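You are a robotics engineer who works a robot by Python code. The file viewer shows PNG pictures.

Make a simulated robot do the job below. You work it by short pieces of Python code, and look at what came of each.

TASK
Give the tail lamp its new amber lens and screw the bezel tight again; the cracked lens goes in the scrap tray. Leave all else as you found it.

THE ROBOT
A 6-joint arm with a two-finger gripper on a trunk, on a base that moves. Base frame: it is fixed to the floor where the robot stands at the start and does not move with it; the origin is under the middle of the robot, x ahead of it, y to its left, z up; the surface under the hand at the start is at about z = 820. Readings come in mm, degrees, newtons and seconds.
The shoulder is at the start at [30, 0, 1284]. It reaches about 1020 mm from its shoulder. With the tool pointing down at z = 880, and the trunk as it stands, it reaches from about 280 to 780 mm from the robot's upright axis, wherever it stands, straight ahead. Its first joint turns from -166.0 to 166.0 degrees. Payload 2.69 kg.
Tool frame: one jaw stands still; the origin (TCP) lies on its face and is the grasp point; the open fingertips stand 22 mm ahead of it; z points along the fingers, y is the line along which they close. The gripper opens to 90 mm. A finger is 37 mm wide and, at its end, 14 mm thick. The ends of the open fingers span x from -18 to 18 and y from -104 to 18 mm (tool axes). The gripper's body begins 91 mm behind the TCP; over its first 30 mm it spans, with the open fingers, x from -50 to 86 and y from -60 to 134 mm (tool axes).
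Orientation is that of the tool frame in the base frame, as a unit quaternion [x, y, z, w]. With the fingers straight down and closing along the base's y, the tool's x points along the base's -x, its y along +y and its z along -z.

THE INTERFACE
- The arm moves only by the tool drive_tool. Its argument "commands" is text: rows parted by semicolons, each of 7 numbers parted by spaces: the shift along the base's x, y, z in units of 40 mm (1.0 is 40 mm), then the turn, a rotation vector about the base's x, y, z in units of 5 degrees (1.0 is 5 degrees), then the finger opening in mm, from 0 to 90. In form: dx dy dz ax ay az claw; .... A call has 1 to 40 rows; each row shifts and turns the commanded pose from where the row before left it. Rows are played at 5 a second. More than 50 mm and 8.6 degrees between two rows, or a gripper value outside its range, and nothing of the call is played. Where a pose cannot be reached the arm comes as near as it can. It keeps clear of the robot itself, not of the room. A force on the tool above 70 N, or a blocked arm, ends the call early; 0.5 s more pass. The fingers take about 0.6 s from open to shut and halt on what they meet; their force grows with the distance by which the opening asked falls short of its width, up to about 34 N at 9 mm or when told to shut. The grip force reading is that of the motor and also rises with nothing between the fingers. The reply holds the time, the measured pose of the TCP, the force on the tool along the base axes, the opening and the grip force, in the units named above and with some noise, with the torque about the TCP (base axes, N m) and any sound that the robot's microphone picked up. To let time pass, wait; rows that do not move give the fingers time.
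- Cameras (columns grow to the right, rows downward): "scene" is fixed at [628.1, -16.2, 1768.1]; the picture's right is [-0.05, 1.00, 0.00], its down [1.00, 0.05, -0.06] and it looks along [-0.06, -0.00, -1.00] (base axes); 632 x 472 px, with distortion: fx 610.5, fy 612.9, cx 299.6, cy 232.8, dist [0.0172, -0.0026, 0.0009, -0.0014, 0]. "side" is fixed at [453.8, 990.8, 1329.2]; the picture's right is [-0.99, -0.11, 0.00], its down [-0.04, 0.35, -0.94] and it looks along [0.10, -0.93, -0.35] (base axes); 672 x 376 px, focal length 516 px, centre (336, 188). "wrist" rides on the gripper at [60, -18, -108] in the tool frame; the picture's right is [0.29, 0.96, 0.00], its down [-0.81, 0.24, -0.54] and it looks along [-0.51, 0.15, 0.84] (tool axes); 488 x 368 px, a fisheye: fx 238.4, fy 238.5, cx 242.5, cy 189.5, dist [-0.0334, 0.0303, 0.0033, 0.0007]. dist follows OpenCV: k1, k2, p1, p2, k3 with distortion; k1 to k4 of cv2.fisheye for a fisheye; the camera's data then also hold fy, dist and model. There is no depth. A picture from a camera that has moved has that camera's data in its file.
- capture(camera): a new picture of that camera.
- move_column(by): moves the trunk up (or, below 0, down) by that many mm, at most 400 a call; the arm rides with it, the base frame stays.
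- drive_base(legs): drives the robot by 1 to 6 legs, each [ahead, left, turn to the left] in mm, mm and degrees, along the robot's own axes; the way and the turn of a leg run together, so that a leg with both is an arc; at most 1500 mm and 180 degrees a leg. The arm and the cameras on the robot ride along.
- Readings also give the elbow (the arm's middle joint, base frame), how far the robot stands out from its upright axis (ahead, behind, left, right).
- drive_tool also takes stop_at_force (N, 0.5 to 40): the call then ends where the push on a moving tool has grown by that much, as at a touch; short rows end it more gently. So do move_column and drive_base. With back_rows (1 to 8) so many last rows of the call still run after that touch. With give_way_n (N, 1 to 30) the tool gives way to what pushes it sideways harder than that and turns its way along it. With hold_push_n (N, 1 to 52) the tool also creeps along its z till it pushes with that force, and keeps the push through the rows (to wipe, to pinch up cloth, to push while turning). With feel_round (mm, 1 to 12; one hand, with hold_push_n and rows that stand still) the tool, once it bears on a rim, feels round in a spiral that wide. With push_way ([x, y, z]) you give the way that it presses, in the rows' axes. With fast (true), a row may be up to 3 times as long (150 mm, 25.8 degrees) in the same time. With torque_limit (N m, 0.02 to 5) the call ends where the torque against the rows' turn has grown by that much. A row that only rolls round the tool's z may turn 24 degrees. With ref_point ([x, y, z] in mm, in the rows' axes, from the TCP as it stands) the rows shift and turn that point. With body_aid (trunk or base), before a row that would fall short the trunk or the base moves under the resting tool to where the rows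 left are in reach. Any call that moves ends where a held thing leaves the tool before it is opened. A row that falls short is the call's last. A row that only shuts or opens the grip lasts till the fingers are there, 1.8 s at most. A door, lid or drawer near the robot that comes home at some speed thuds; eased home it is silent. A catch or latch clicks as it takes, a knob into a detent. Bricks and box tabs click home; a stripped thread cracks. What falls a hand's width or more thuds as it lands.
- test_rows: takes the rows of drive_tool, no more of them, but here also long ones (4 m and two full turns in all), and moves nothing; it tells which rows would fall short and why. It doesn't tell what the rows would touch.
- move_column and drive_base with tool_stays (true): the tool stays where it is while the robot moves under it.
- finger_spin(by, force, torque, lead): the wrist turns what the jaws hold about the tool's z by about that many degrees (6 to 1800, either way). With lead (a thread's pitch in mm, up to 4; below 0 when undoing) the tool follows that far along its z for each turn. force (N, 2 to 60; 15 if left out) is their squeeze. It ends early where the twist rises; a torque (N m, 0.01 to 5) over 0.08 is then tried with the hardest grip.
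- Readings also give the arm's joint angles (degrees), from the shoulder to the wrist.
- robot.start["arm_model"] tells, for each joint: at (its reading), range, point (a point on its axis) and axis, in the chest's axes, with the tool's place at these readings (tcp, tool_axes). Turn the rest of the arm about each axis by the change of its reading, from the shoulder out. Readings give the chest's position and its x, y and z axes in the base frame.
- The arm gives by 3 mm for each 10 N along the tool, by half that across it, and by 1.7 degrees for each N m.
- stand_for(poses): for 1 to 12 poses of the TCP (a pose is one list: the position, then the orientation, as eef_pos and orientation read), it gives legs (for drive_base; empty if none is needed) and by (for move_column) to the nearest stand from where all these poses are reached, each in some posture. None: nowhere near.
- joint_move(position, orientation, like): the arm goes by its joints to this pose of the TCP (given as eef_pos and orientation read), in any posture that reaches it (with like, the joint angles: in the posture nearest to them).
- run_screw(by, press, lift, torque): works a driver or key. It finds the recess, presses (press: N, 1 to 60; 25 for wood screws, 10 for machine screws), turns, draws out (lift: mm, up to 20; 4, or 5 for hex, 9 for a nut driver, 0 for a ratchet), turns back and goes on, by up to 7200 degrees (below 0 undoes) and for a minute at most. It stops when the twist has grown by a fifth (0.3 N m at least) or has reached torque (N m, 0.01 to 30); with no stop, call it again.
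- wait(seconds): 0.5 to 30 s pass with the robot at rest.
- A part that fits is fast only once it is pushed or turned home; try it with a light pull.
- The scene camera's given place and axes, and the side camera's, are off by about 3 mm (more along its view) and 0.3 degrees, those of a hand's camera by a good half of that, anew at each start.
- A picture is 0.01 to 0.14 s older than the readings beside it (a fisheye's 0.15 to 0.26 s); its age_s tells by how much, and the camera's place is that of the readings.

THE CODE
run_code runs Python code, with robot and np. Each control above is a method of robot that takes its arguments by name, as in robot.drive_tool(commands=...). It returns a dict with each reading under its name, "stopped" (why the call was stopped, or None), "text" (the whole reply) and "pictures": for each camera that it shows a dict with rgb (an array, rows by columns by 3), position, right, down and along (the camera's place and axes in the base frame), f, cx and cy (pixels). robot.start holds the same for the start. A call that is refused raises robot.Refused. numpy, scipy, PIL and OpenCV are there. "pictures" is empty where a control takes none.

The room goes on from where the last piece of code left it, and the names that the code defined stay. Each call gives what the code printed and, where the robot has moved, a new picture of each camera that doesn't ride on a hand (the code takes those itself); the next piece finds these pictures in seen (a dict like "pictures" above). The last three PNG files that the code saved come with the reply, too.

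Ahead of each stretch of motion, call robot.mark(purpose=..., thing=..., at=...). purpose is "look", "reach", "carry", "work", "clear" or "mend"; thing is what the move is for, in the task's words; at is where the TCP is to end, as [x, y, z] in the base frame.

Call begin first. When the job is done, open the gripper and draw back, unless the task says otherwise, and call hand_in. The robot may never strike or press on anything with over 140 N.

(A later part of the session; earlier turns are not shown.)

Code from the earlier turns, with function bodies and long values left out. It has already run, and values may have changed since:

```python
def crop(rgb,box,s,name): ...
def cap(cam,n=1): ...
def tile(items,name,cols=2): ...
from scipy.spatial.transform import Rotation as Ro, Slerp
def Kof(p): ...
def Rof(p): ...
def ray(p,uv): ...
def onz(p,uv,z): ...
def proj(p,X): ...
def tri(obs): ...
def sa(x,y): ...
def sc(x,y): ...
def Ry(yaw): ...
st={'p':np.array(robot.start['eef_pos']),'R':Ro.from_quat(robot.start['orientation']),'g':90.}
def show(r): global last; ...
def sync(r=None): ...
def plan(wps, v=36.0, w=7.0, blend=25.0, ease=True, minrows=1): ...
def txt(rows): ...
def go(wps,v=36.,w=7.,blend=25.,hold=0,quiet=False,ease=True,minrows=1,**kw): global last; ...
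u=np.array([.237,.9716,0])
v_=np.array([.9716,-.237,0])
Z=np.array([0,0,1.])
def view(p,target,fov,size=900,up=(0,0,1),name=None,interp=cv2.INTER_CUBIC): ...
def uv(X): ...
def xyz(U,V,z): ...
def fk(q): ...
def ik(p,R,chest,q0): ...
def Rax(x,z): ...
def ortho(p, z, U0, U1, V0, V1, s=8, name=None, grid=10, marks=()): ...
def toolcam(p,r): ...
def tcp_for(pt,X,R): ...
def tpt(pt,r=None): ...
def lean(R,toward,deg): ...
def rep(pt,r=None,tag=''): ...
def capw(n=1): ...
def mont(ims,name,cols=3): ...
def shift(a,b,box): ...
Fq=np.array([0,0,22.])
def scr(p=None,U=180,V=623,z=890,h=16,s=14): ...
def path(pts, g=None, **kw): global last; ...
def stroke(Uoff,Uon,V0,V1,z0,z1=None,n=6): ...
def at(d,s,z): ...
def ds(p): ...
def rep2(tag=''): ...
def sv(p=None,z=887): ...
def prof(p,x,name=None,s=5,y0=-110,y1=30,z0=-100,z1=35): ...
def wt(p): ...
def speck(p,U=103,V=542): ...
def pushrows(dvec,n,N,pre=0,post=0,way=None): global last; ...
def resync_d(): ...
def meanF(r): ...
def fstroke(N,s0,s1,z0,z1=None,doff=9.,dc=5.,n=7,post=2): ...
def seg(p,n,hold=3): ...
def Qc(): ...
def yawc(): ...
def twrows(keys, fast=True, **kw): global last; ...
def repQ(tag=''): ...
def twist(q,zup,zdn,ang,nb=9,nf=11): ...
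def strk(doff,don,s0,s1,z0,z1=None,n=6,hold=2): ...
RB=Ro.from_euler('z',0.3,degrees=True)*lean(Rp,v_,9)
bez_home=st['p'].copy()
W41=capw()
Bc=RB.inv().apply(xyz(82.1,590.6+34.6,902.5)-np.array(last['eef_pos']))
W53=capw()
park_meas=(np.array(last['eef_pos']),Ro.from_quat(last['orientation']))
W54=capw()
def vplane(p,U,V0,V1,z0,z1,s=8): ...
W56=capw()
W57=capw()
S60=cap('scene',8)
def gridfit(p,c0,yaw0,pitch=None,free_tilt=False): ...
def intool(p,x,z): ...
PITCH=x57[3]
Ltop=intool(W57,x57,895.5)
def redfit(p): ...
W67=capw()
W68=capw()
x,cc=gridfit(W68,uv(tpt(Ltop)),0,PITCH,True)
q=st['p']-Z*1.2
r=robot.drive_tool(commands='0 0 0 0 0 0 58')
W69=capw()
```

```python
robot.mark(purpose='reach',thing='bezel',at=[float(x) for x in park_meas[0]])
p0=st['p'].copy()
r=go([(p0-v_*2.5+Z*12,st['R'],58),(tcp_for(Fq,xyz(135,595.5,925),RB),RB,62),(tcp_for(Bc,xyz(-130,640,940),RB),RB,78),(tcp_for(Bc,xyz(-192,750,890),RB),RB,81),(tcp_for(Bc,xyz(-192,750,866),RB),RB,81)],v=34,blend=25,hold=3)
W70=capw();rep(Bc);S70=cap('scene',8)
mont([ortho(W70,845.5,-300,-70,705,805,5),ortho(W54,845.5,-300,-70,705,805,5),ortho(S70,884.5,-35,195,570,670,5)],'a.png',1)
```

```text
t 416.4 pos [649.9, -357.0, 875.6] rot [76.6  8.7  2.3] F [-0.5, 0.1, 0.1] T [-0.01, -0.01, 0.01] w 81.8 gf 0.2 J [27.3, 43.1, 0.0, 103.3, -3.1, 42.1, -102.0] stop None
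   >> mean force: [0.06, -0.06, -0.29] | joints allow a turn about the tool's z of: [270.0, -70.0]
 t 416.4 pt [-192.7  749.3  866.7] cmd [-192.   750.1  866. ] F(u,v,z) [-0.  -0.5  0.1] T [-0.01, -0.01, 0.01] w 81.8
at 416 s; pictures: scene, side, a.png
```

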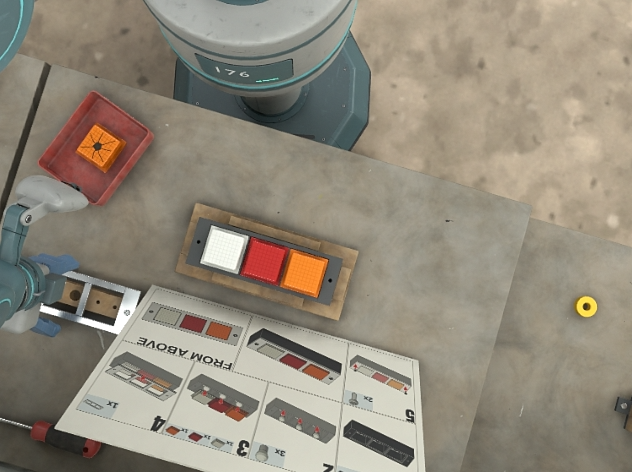

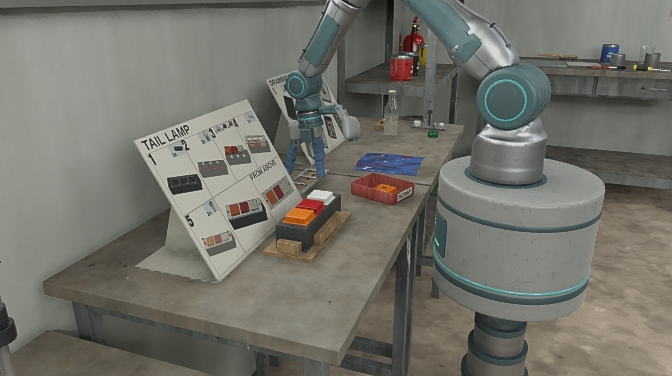

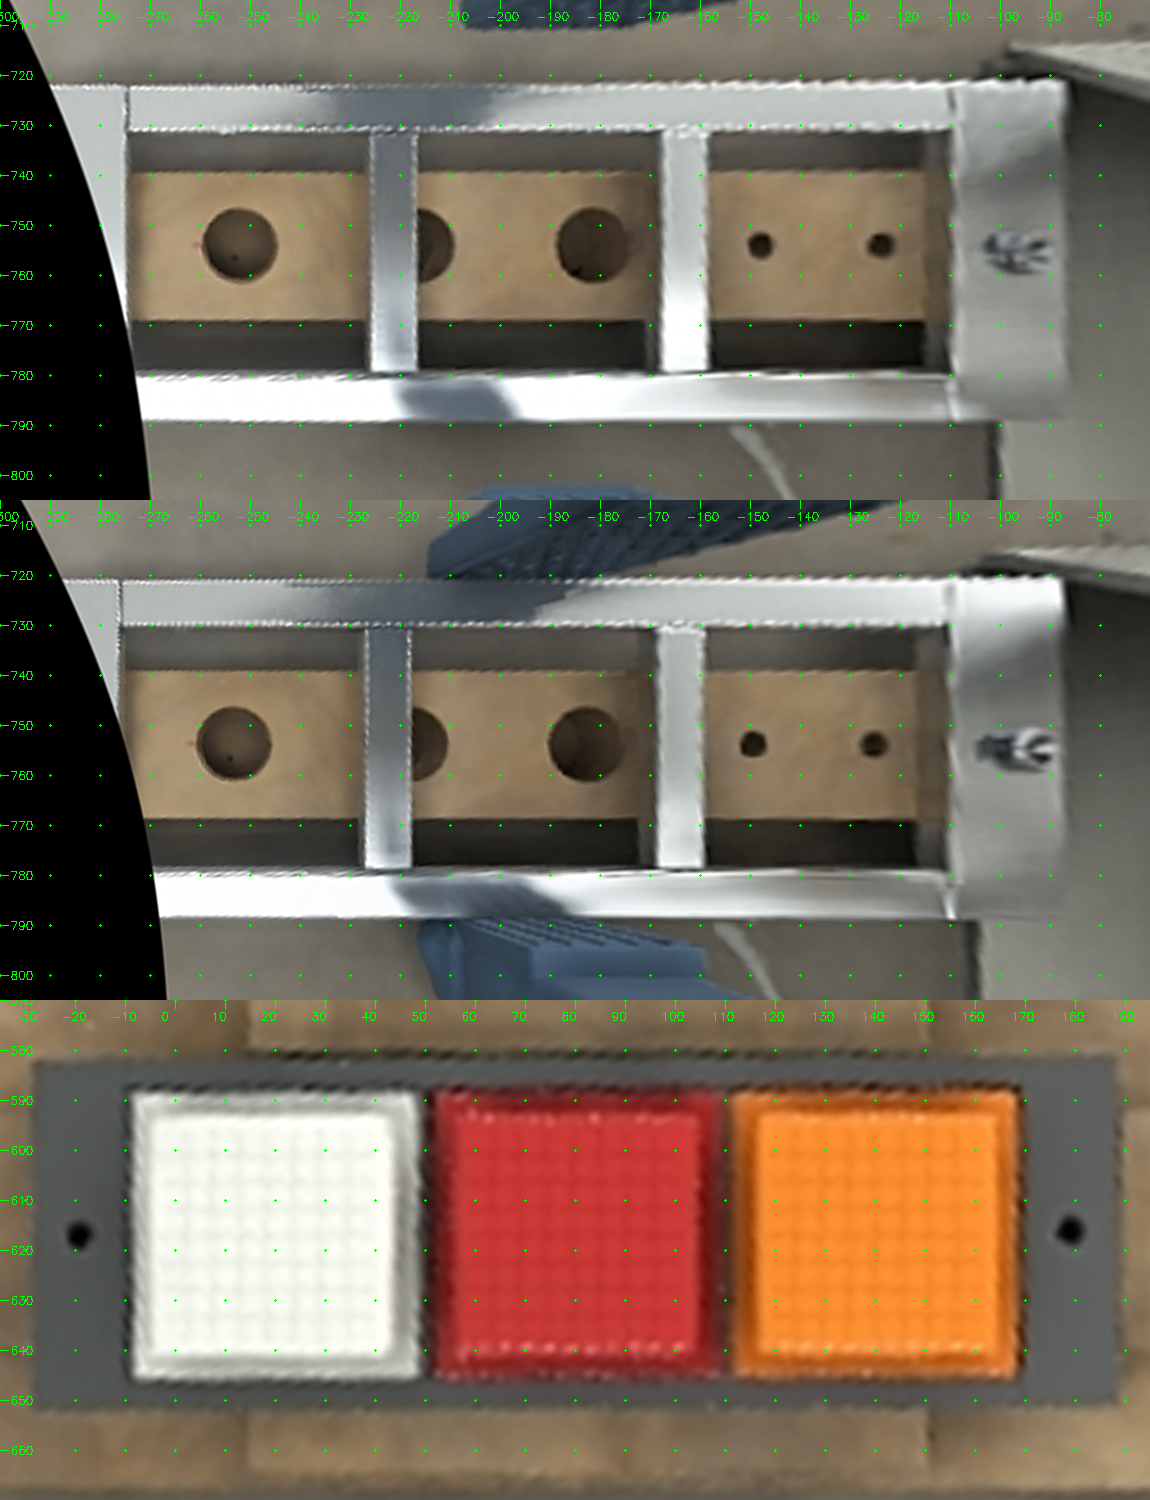

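```python
r=go([(tcp_for(Bc,xyz(-191.6,751.5,852),RB),RB,77),(tcp_for(Bc,xyz(-191.6,754.2,844.9),RB),RB,77)],v=5,blend=3,hold=1,quiet=True)
rep(Bc)
r=path([(st['p'],3)],g=67.3)
rep(Bc);print(r['finger_force'],r.get('mean force'))
W71=capw()
print(shift(W53,W71,(130,185,215,285)),shift(W53,W71,(135,80,250,130)))
mont([ortho(W71,845.5,-300,-70,705,805,5),ortho(W53,845.5,-300,-70,705,805,5)],'a.png',1)
```

```text
t 418.3 pt [-192.7  755.1  847.3] cmd [-191.6  754.3  844.9] F(u,v,z) [-0.1 -0.3 -0.7] T [0.04, 0.0, -0.02] w 78.1 
 t 419.2 pt [-192.7  754.9  846.7] cmd [-191.6  754.3  844.9] F(u,v,z) [0.1 0.1 0.1] T [0.01, -0.01, 0.01] w 69.7 
6.8 [-0.16, -0.14, -0.27]
(array([-0.01, -1.68], dtype=float32), 0.984) (array([1.34, 0.06], dtype=float32), 0.982)
at 419 s; pictures: scene, side, a.png
```

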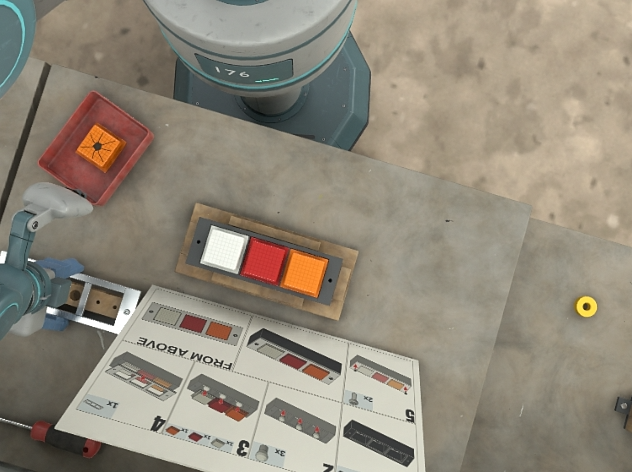

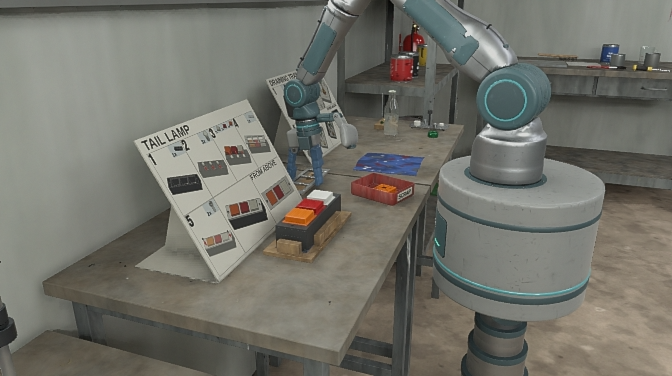

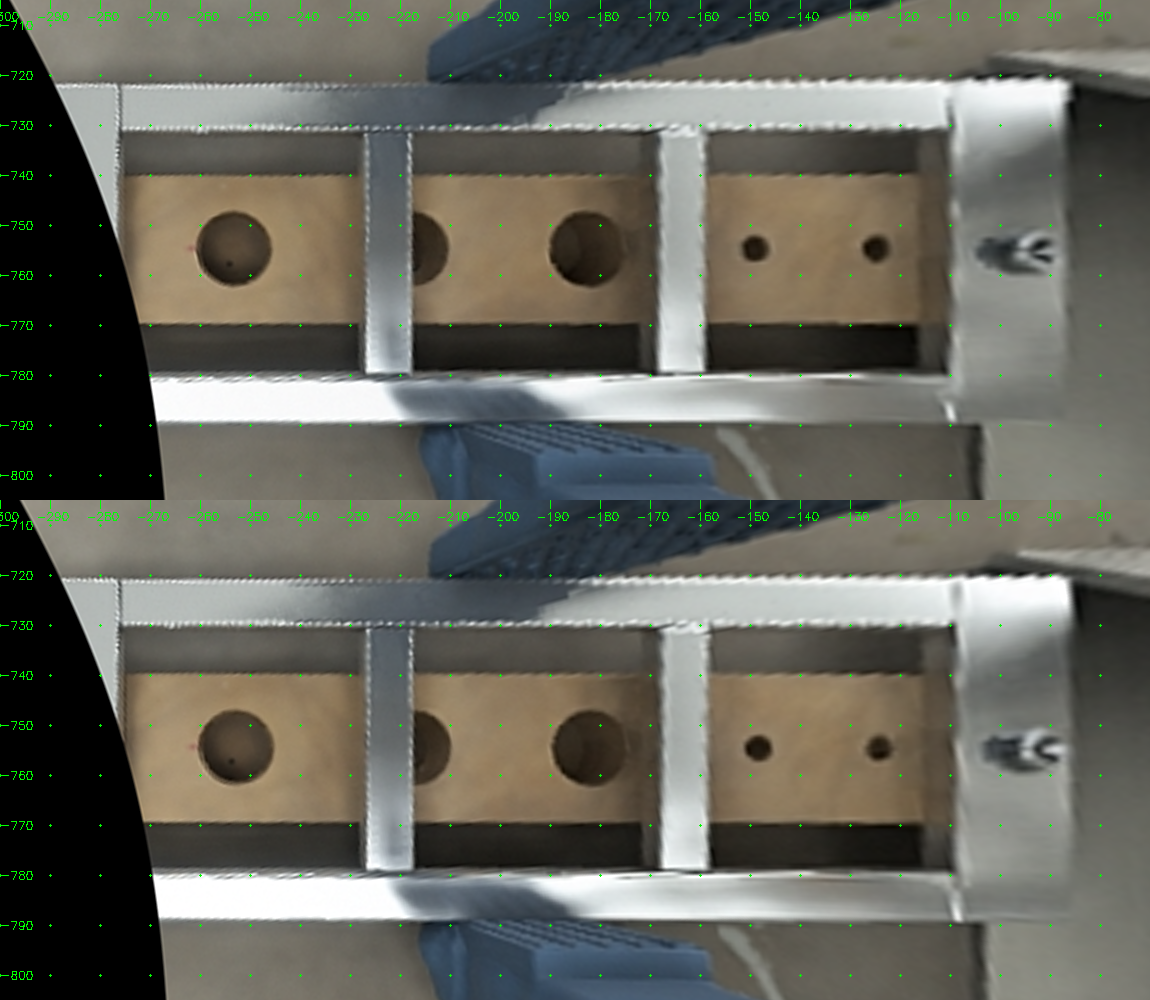

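```python
robot.mark(purpose='carry',thing='bezel',at=[float(x) for x in bez_home])
r=go([(tcp_for(Bc,xyz(-193,754.3,866),RB),RB,67.3),(tcp_for(Bc,xyz(-201,752,898),RB),RB,67.3),(tcp_for(Bc,xyz(-203,650,930),RB),RB,67.3),(tcp_for(Bc,xyz(82.5,625.3,932),RB),RB,67.3),(tcp_for(Bc,xyz(82.5,625.3,910),RB),RB,67.3)],v=22,w=3,blend=30,hold=3)
W72=capw();rep(Bc);D72=cap('side',10)
print(shift(W71,W72,(118,245,212,285)))
crop(W72['rgb'],(0,0,488,368),2.5,'a.png')
zb=uv(tpt(Bc))[2]-1.5
mont([ortho(W72,zb,-30,200,575,675,6),ortho(W72,895.5,-30,200,575,675,6)],'b.png',1)
crop(D72['rgb'],(262,160,362,260),9,'c.png')
for c in (23.5,82.5,141.3): print(gridfit(W72,(c,625,895.5),0,PITCH))
```

```text
t 425.3 pos [593.8, -60.8, 918.8] rot [76.6  8.9  2.4] F [0.8, 0.6, -0.1] T [0.03, 0.04, -0.04] w 69.7 gf 6.8 J [-5.9, 28.5, 0.0, 124.9, 5.4, 35.1, -75.9] stop None
   >> mean force: [0.06, -0.12, -0.89] | joints allow a turn about the tool's z of: [240.0, -90.0]
 t 425.3 pt [ 81.8 624.6 909.8] cmd [ 82.5 625.4 910. ] F(u,v,z) [ 0.8  0.6 -0.1] T [0.03, 0.04, -0.04] w 69.7 
(array([-0.41,  1.17], dtype=float32), 0.71)
(array([ 25.92, 624.95,   0.31, 895.57]), np.float64(-5.91))
(array([ 80.06, 624.71,   0.32, 895.37]), np.float64(-3.35))
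(array([143.19, 624.51,   0.21, 895.91]), np.float64(-2.27))
at 425 s; pictures: scene, side, a.png, b.png, c.png
```

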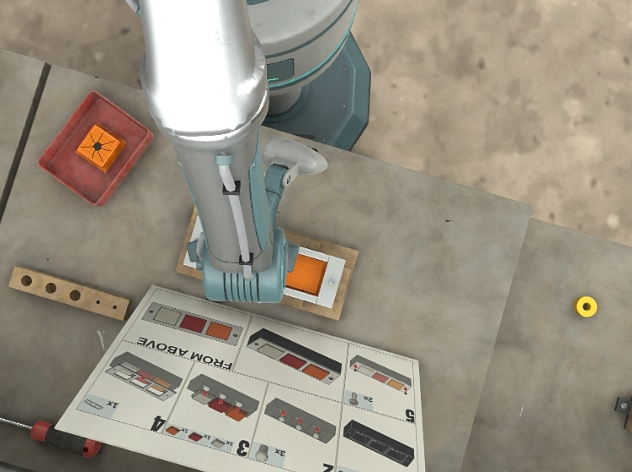

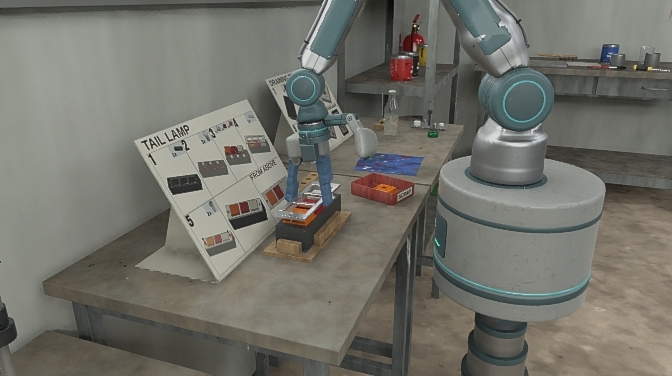

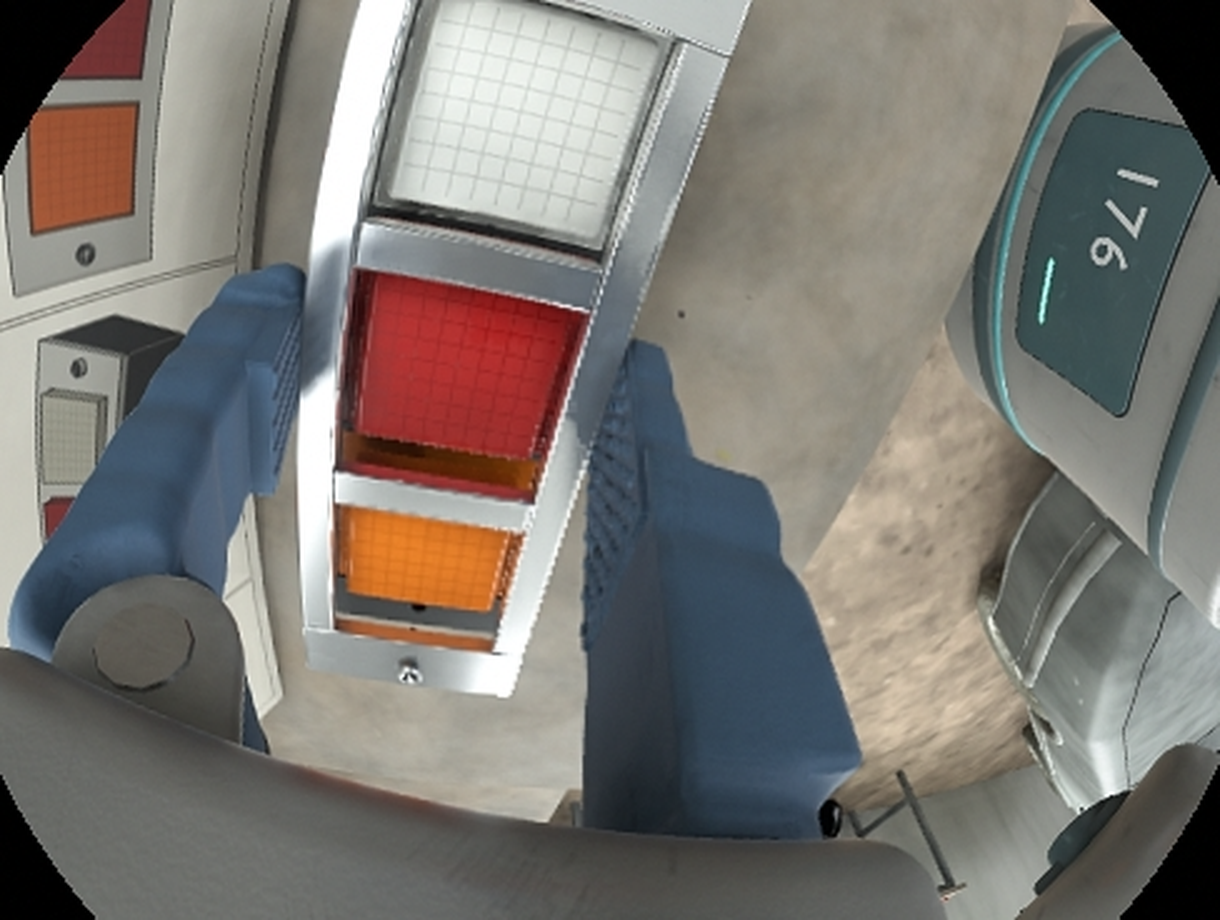

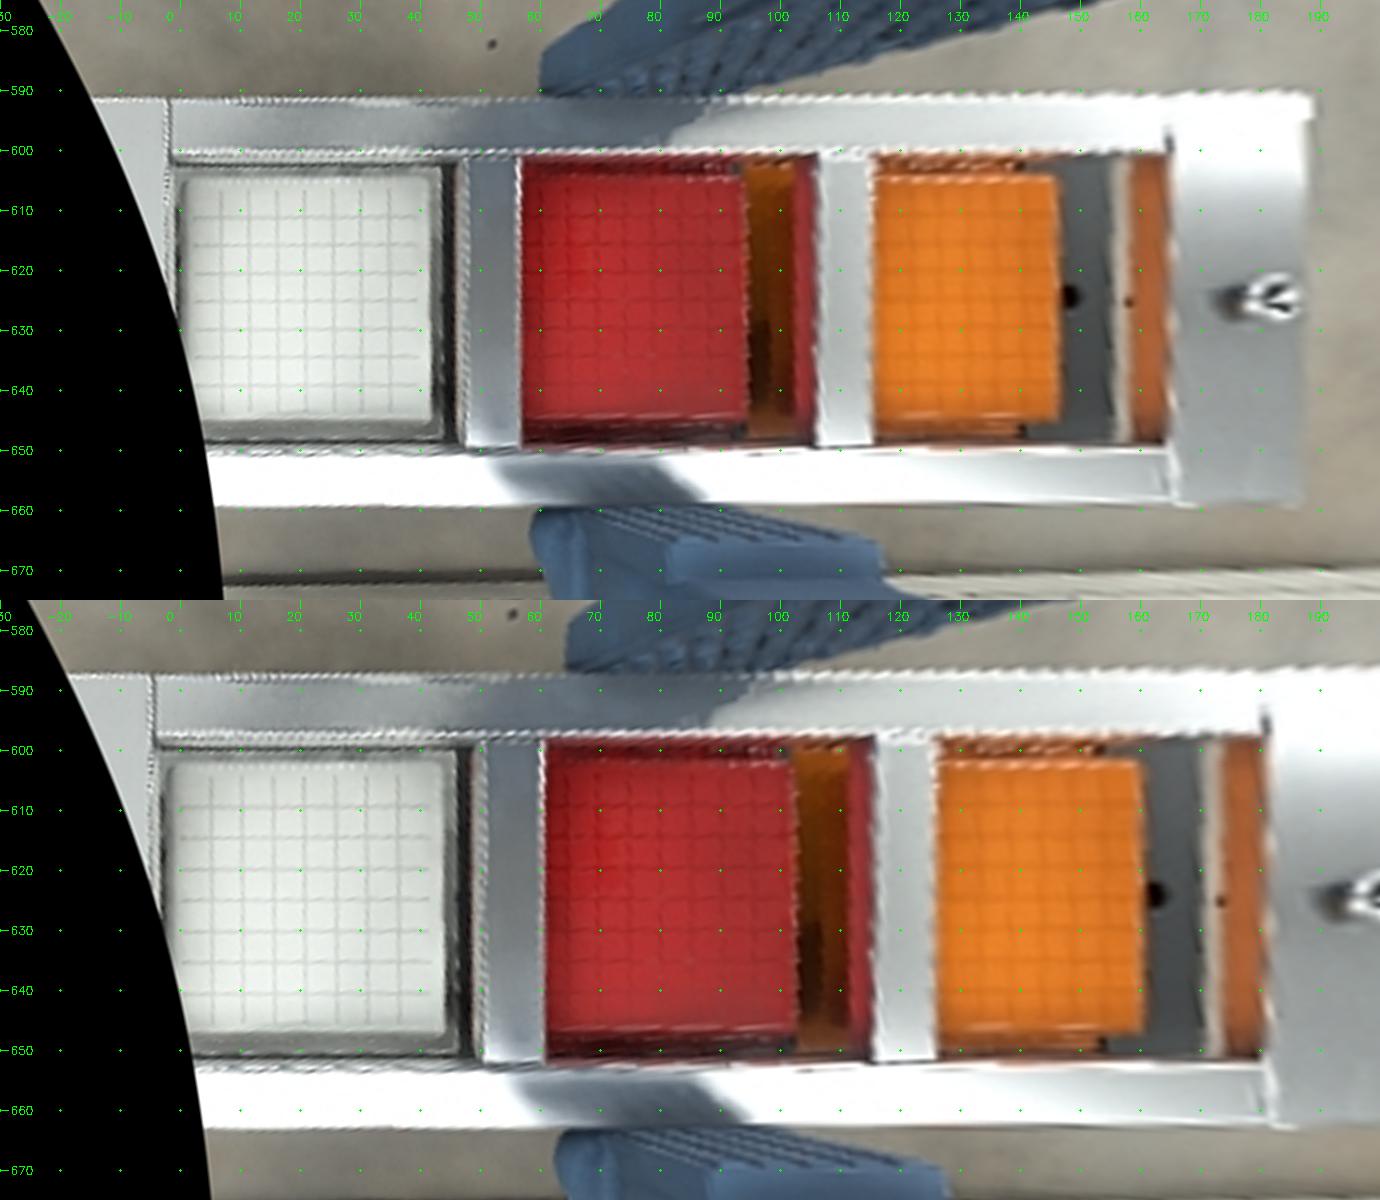

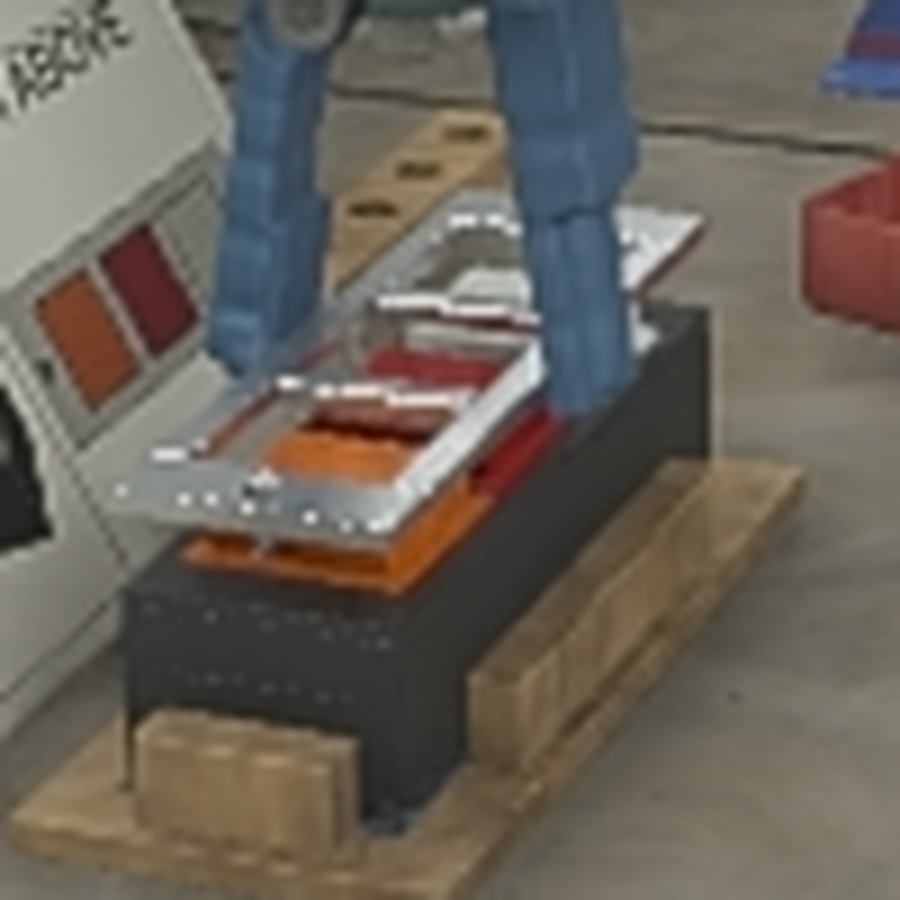

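```python
mont([ortho(S60,847,-315,-265,705,790,8),ortho(S60,847,-125,-75,705,790,8),ortho(W72,884.5,155,205,585,670,8),ortho(W72,zb+2,155,205,585,670,8)],'a.png',4)
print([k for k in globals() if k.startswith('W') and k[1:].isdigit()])
mont([ortho(W41,887.5,-30,200,575,675,6),ortho(W41,895.5,-30,200,575,675,6)],'b.png',1)
```

```text
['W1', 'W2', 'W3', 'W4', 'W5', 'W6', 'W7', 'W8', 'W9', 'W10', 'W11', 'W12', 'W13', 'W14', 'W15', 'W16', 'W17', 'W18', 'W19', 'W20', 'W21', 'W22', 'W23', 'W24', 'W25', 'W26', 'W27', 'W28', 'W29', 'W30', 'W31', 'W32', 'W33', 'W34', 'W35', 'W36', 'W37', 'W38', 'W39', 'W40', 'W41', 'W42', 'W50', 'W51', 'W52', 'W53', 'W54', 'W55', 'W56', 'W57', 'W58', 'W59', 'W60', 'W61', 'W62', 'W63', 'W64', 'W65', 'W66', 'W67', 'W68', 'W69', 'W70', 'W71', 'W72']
at 425 s; pictures: a.png, b.png
```

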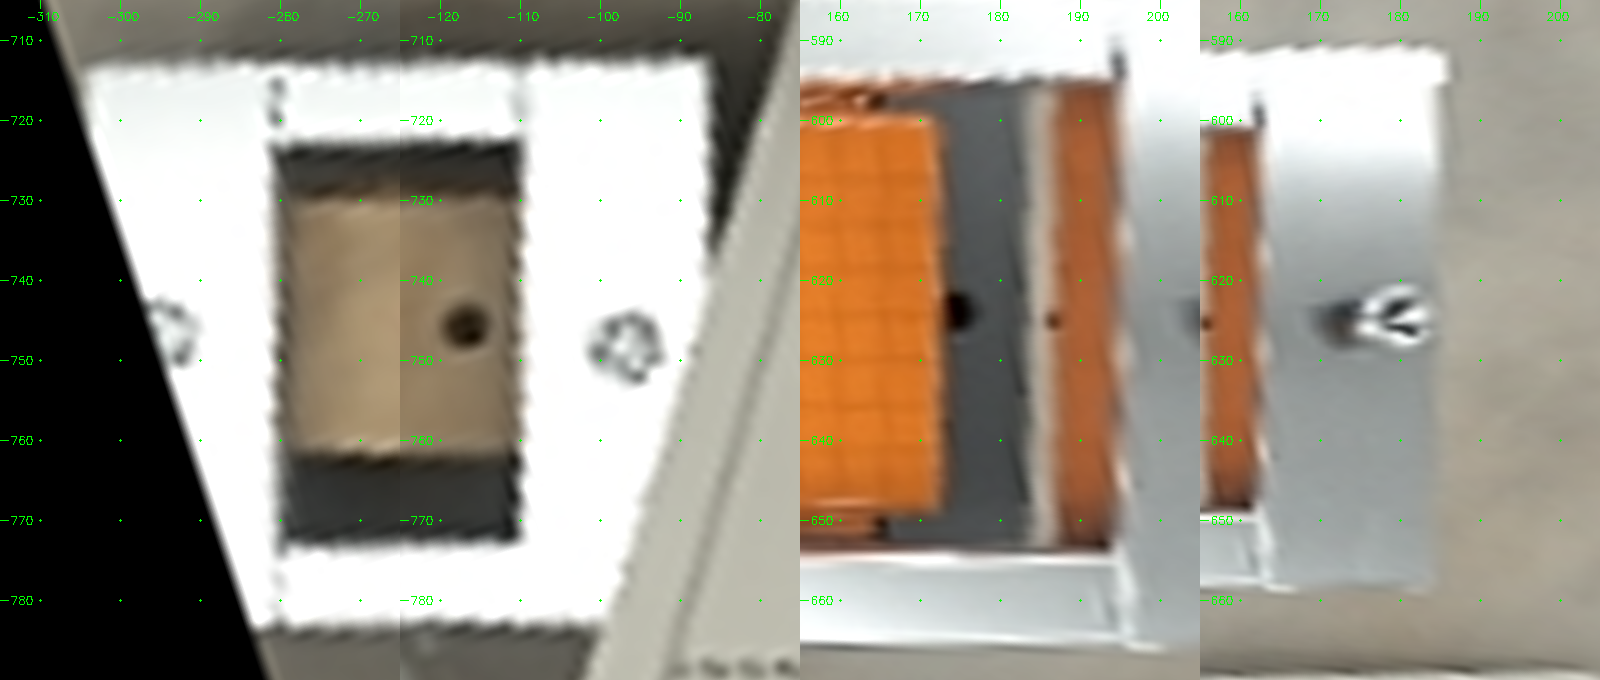

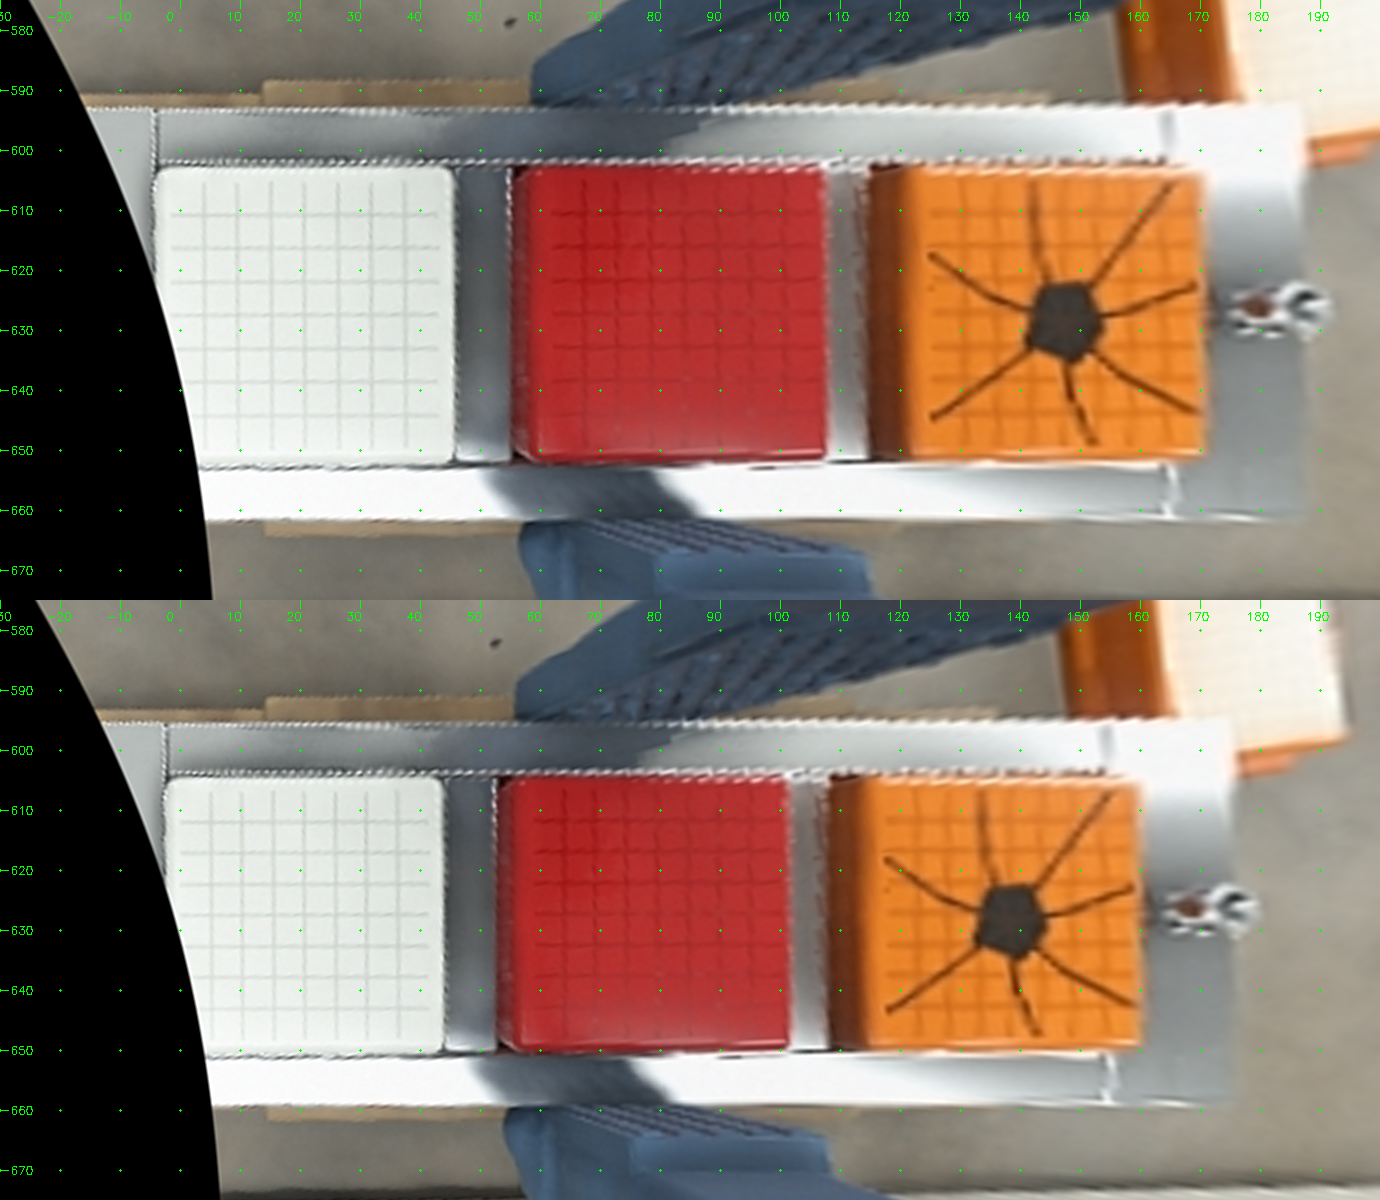

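```python
Ww=W72['R'].inv().apply(xyz(23.1,625.25,908.3)-W72['eef'])
Wa=W72['R'].inv().apply(xyz(140.4,624.78,908.3)-W72['eef'])
def bezrel(p):
    w=p['eef']+p['R'].apply(Ww);a=p['eef']+p['R'].apply(Wa)
    w=np.array([w@u,w@v_,w[2]]);a=np.array([a@u,a@v_,a[2]])
    xw,c1=gridfit(p,(20.8,625,895.5),0.3,PITCH);xr,c2=gridfit(p,(xw[0]+59.3,xw[1]-.25,xw[3]),0.3,PITCH);xa,c3=gridfit(p,(xw[0]+117.3,xw[1]-.45,xw[3]),0.3,PITCH)
    print('lenses',xw,xr,xa)
    print('window-lens: white',np.round(w-xw[[0,1,3]],2),' mid',np.round((w+a)/2-xr[[0,1,3]],2),' amber',np.round(a-xa[[0,1,3]],2))
bezrel(W72)
RB3=Ro.from_euler('z',0.4,degrees=True)*RB
c=st['p']+st['R'].apply(Bc)
r=go([(tcp_for(Bc,c-u*2.0-Z*7,RB3),RB3,67.3)],v=3,hold=3,quiet=True)
rep(Bc);W73=capw();bezrel(W73)
```

```text
lenses [ 20.78 624.96   0.31 895.9 ] [ 80.06 624.71   0.32 895.37] [137.54 624.53   0.18 896.2 ]
window-lens: white [ 2.32  0.4  12.4 ]  mid [ 1.7   0.41 12.93]  amber [ 2.88  0.36 12.1 ]
 t 427.0 pt [ 80.1 626.4 903.4] cmd [ 80.5 625.4 903. ] F(u,v,z) [0.6 0.2 0.5] T [0.02, 0.02, -0.03] w 69.7 
lenses [ 21.42 625.39   0.29 896.08] [ 80.58 625.15   0.26 895.91] [139.22 624.97   0.18 895.56]
window-lens: white [-0.02  1.83  5.82]  mid [-0.52  1.83  5.99]  amber [-0.5   1.78  6.34]
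at 427 s; pictures: scene, side
```

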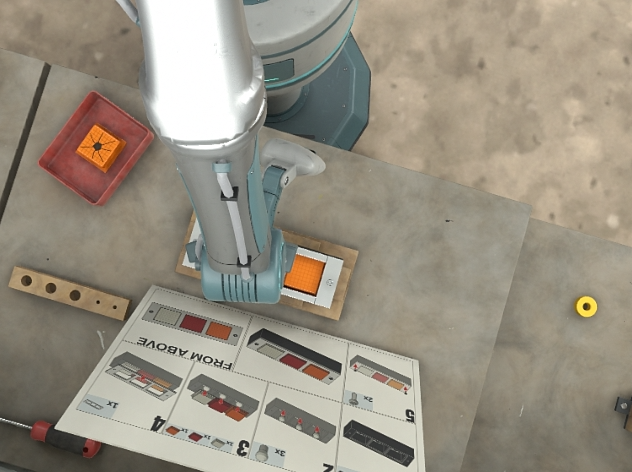

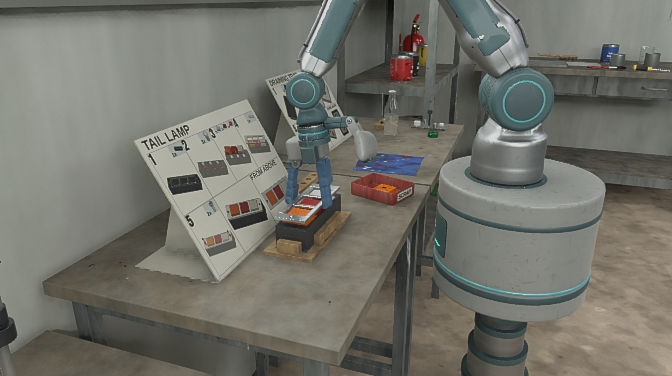

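```python
RB3=Ro.from_euler('z',0.75,degrees=True)*RB
c=st['p']+st['R'].apply(Bc)
r=go([(tcp_for(Bc,c-v_*1.0+u*0.2-Z*1,RB3),RB3,67.3)],v=1,hold=3,quiet=True)
rep(Bc);W73=capw();bezrel(W73)
```

```text
t 428.5 pt [ 80.  625.1 904.3] cmd [ 80.7 624.4 902. ] F(u,v,z) [-0.2 -0.8  0.3] T [-0.02, -0.02, 0.01] w 69.7 
lenses [ 21.17 625.14   0.26 897.12] [ 80.37 624.97   0.23 896.72] [139.22 624.83   0.21 896.13]
window-lens: white [0.11 1.15 5.87]  mid [-0.43  0.64  6.05]  amber [-0.63  0.11  6.42]
at 429 s; pictures: scene, side
```

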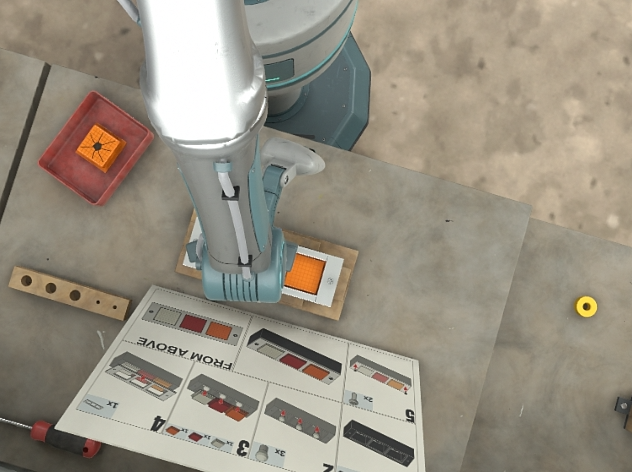

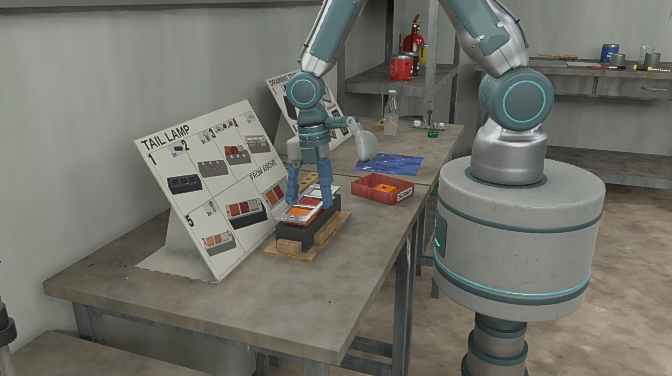

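```python
q=st['p']-Z*4.8-v_*0.2
r=path([(q,4),(q,3)],stop_at_force=4)
rep(Bc);W74=capw();bezrel(W74);print(r.get('mean force'))
print(shift(W73,W74,(150,260,180,280)))
D74=cap('side',10)
tile([(W73['rgb'],(110,180,230,290),6),(W74['rgb'],(110,180,230,290),6),(D74['rgb'],(266,170,346,245),9)],'a.png',3)
```

```text
t 430.1 pos [594.6, -60.7, 910.6] rot [77.   9.   2.2] F [-0.3, 0.5, -1.1] T [0.03, 0.04, 0.02] w 69.7 gf 6.7 J [-5.7, 29.6, 0.0, 125.0, 5.4, 34.0, -76.6] stop stopped in row 5: the force on the tool changed by as much as was asked; the commanded pose now lies on the row's line, as far along as the tool got
   >> joints allow a turn about the tool's z of: [250.0, -90.0] | stopped in row 5: the force on the tool changed by as much as was asked; the commanded pose now lies on the row's line, as far along as the tool got
 t 430.1 pt [ 82.3 625.3 901.6] cmd [ 82.3 625.3 901.6] F(u,v,z) [ 0.4 -0.4 -1.1] T [0.03, 0.04, 0.02] w 69.7 stopped in row 5: the force on the tool changed by as much as was asked; the commanded pose now lies on the row's line, as far along as the tool got
lenses [ 23.39 625.44   0.3  895.96] [ 82.52 625.27   0.68 895.88] [141.77 624.96   0.13 895.34]
window-lens: white [0.24 1.09 4.16]  mid [-0.23  0.59  4.18]  amber [-0.83  0.24  4.66]
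None
(array([0.56, 1.05], dtype=float32), 0.584)
at 430 s; pictures: scene, side
```

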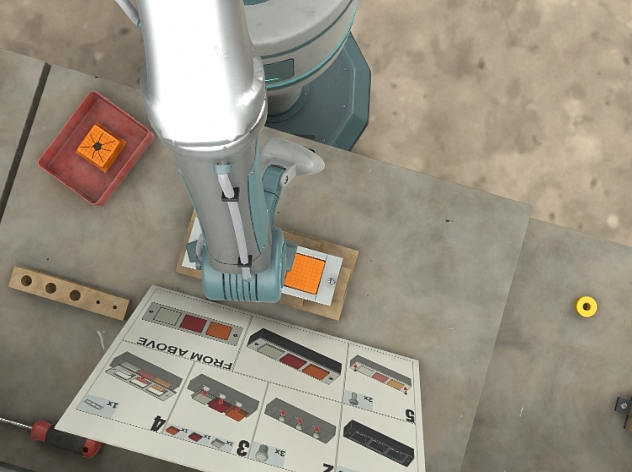

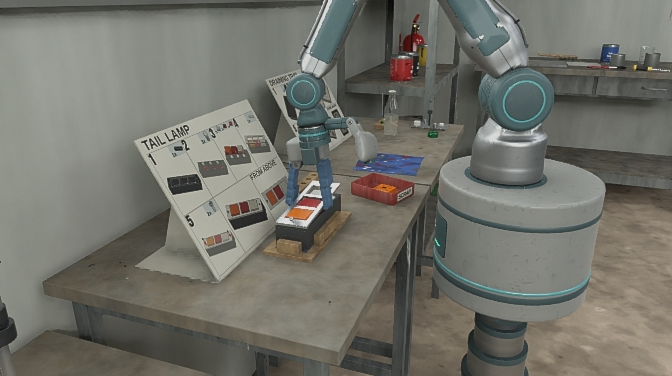

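```python
tile([(W73['rgb'],(90,0,330,300),3),(W74['rgb'],(90,0,330,300),3)],'a.png',2)
tile([(D72['rgb'],(262,160,362,260),8),(D74['rgb'],(262,160,362,260),8)],'b.png',2)
mont([ortho(W74,900.1,-30,200,575,675,6),ortho(W73,902.8,-30,200,575,675,6)],'c.png',1)
```

```text
at 430 s; pictures: a.png, b.png, c.png
```

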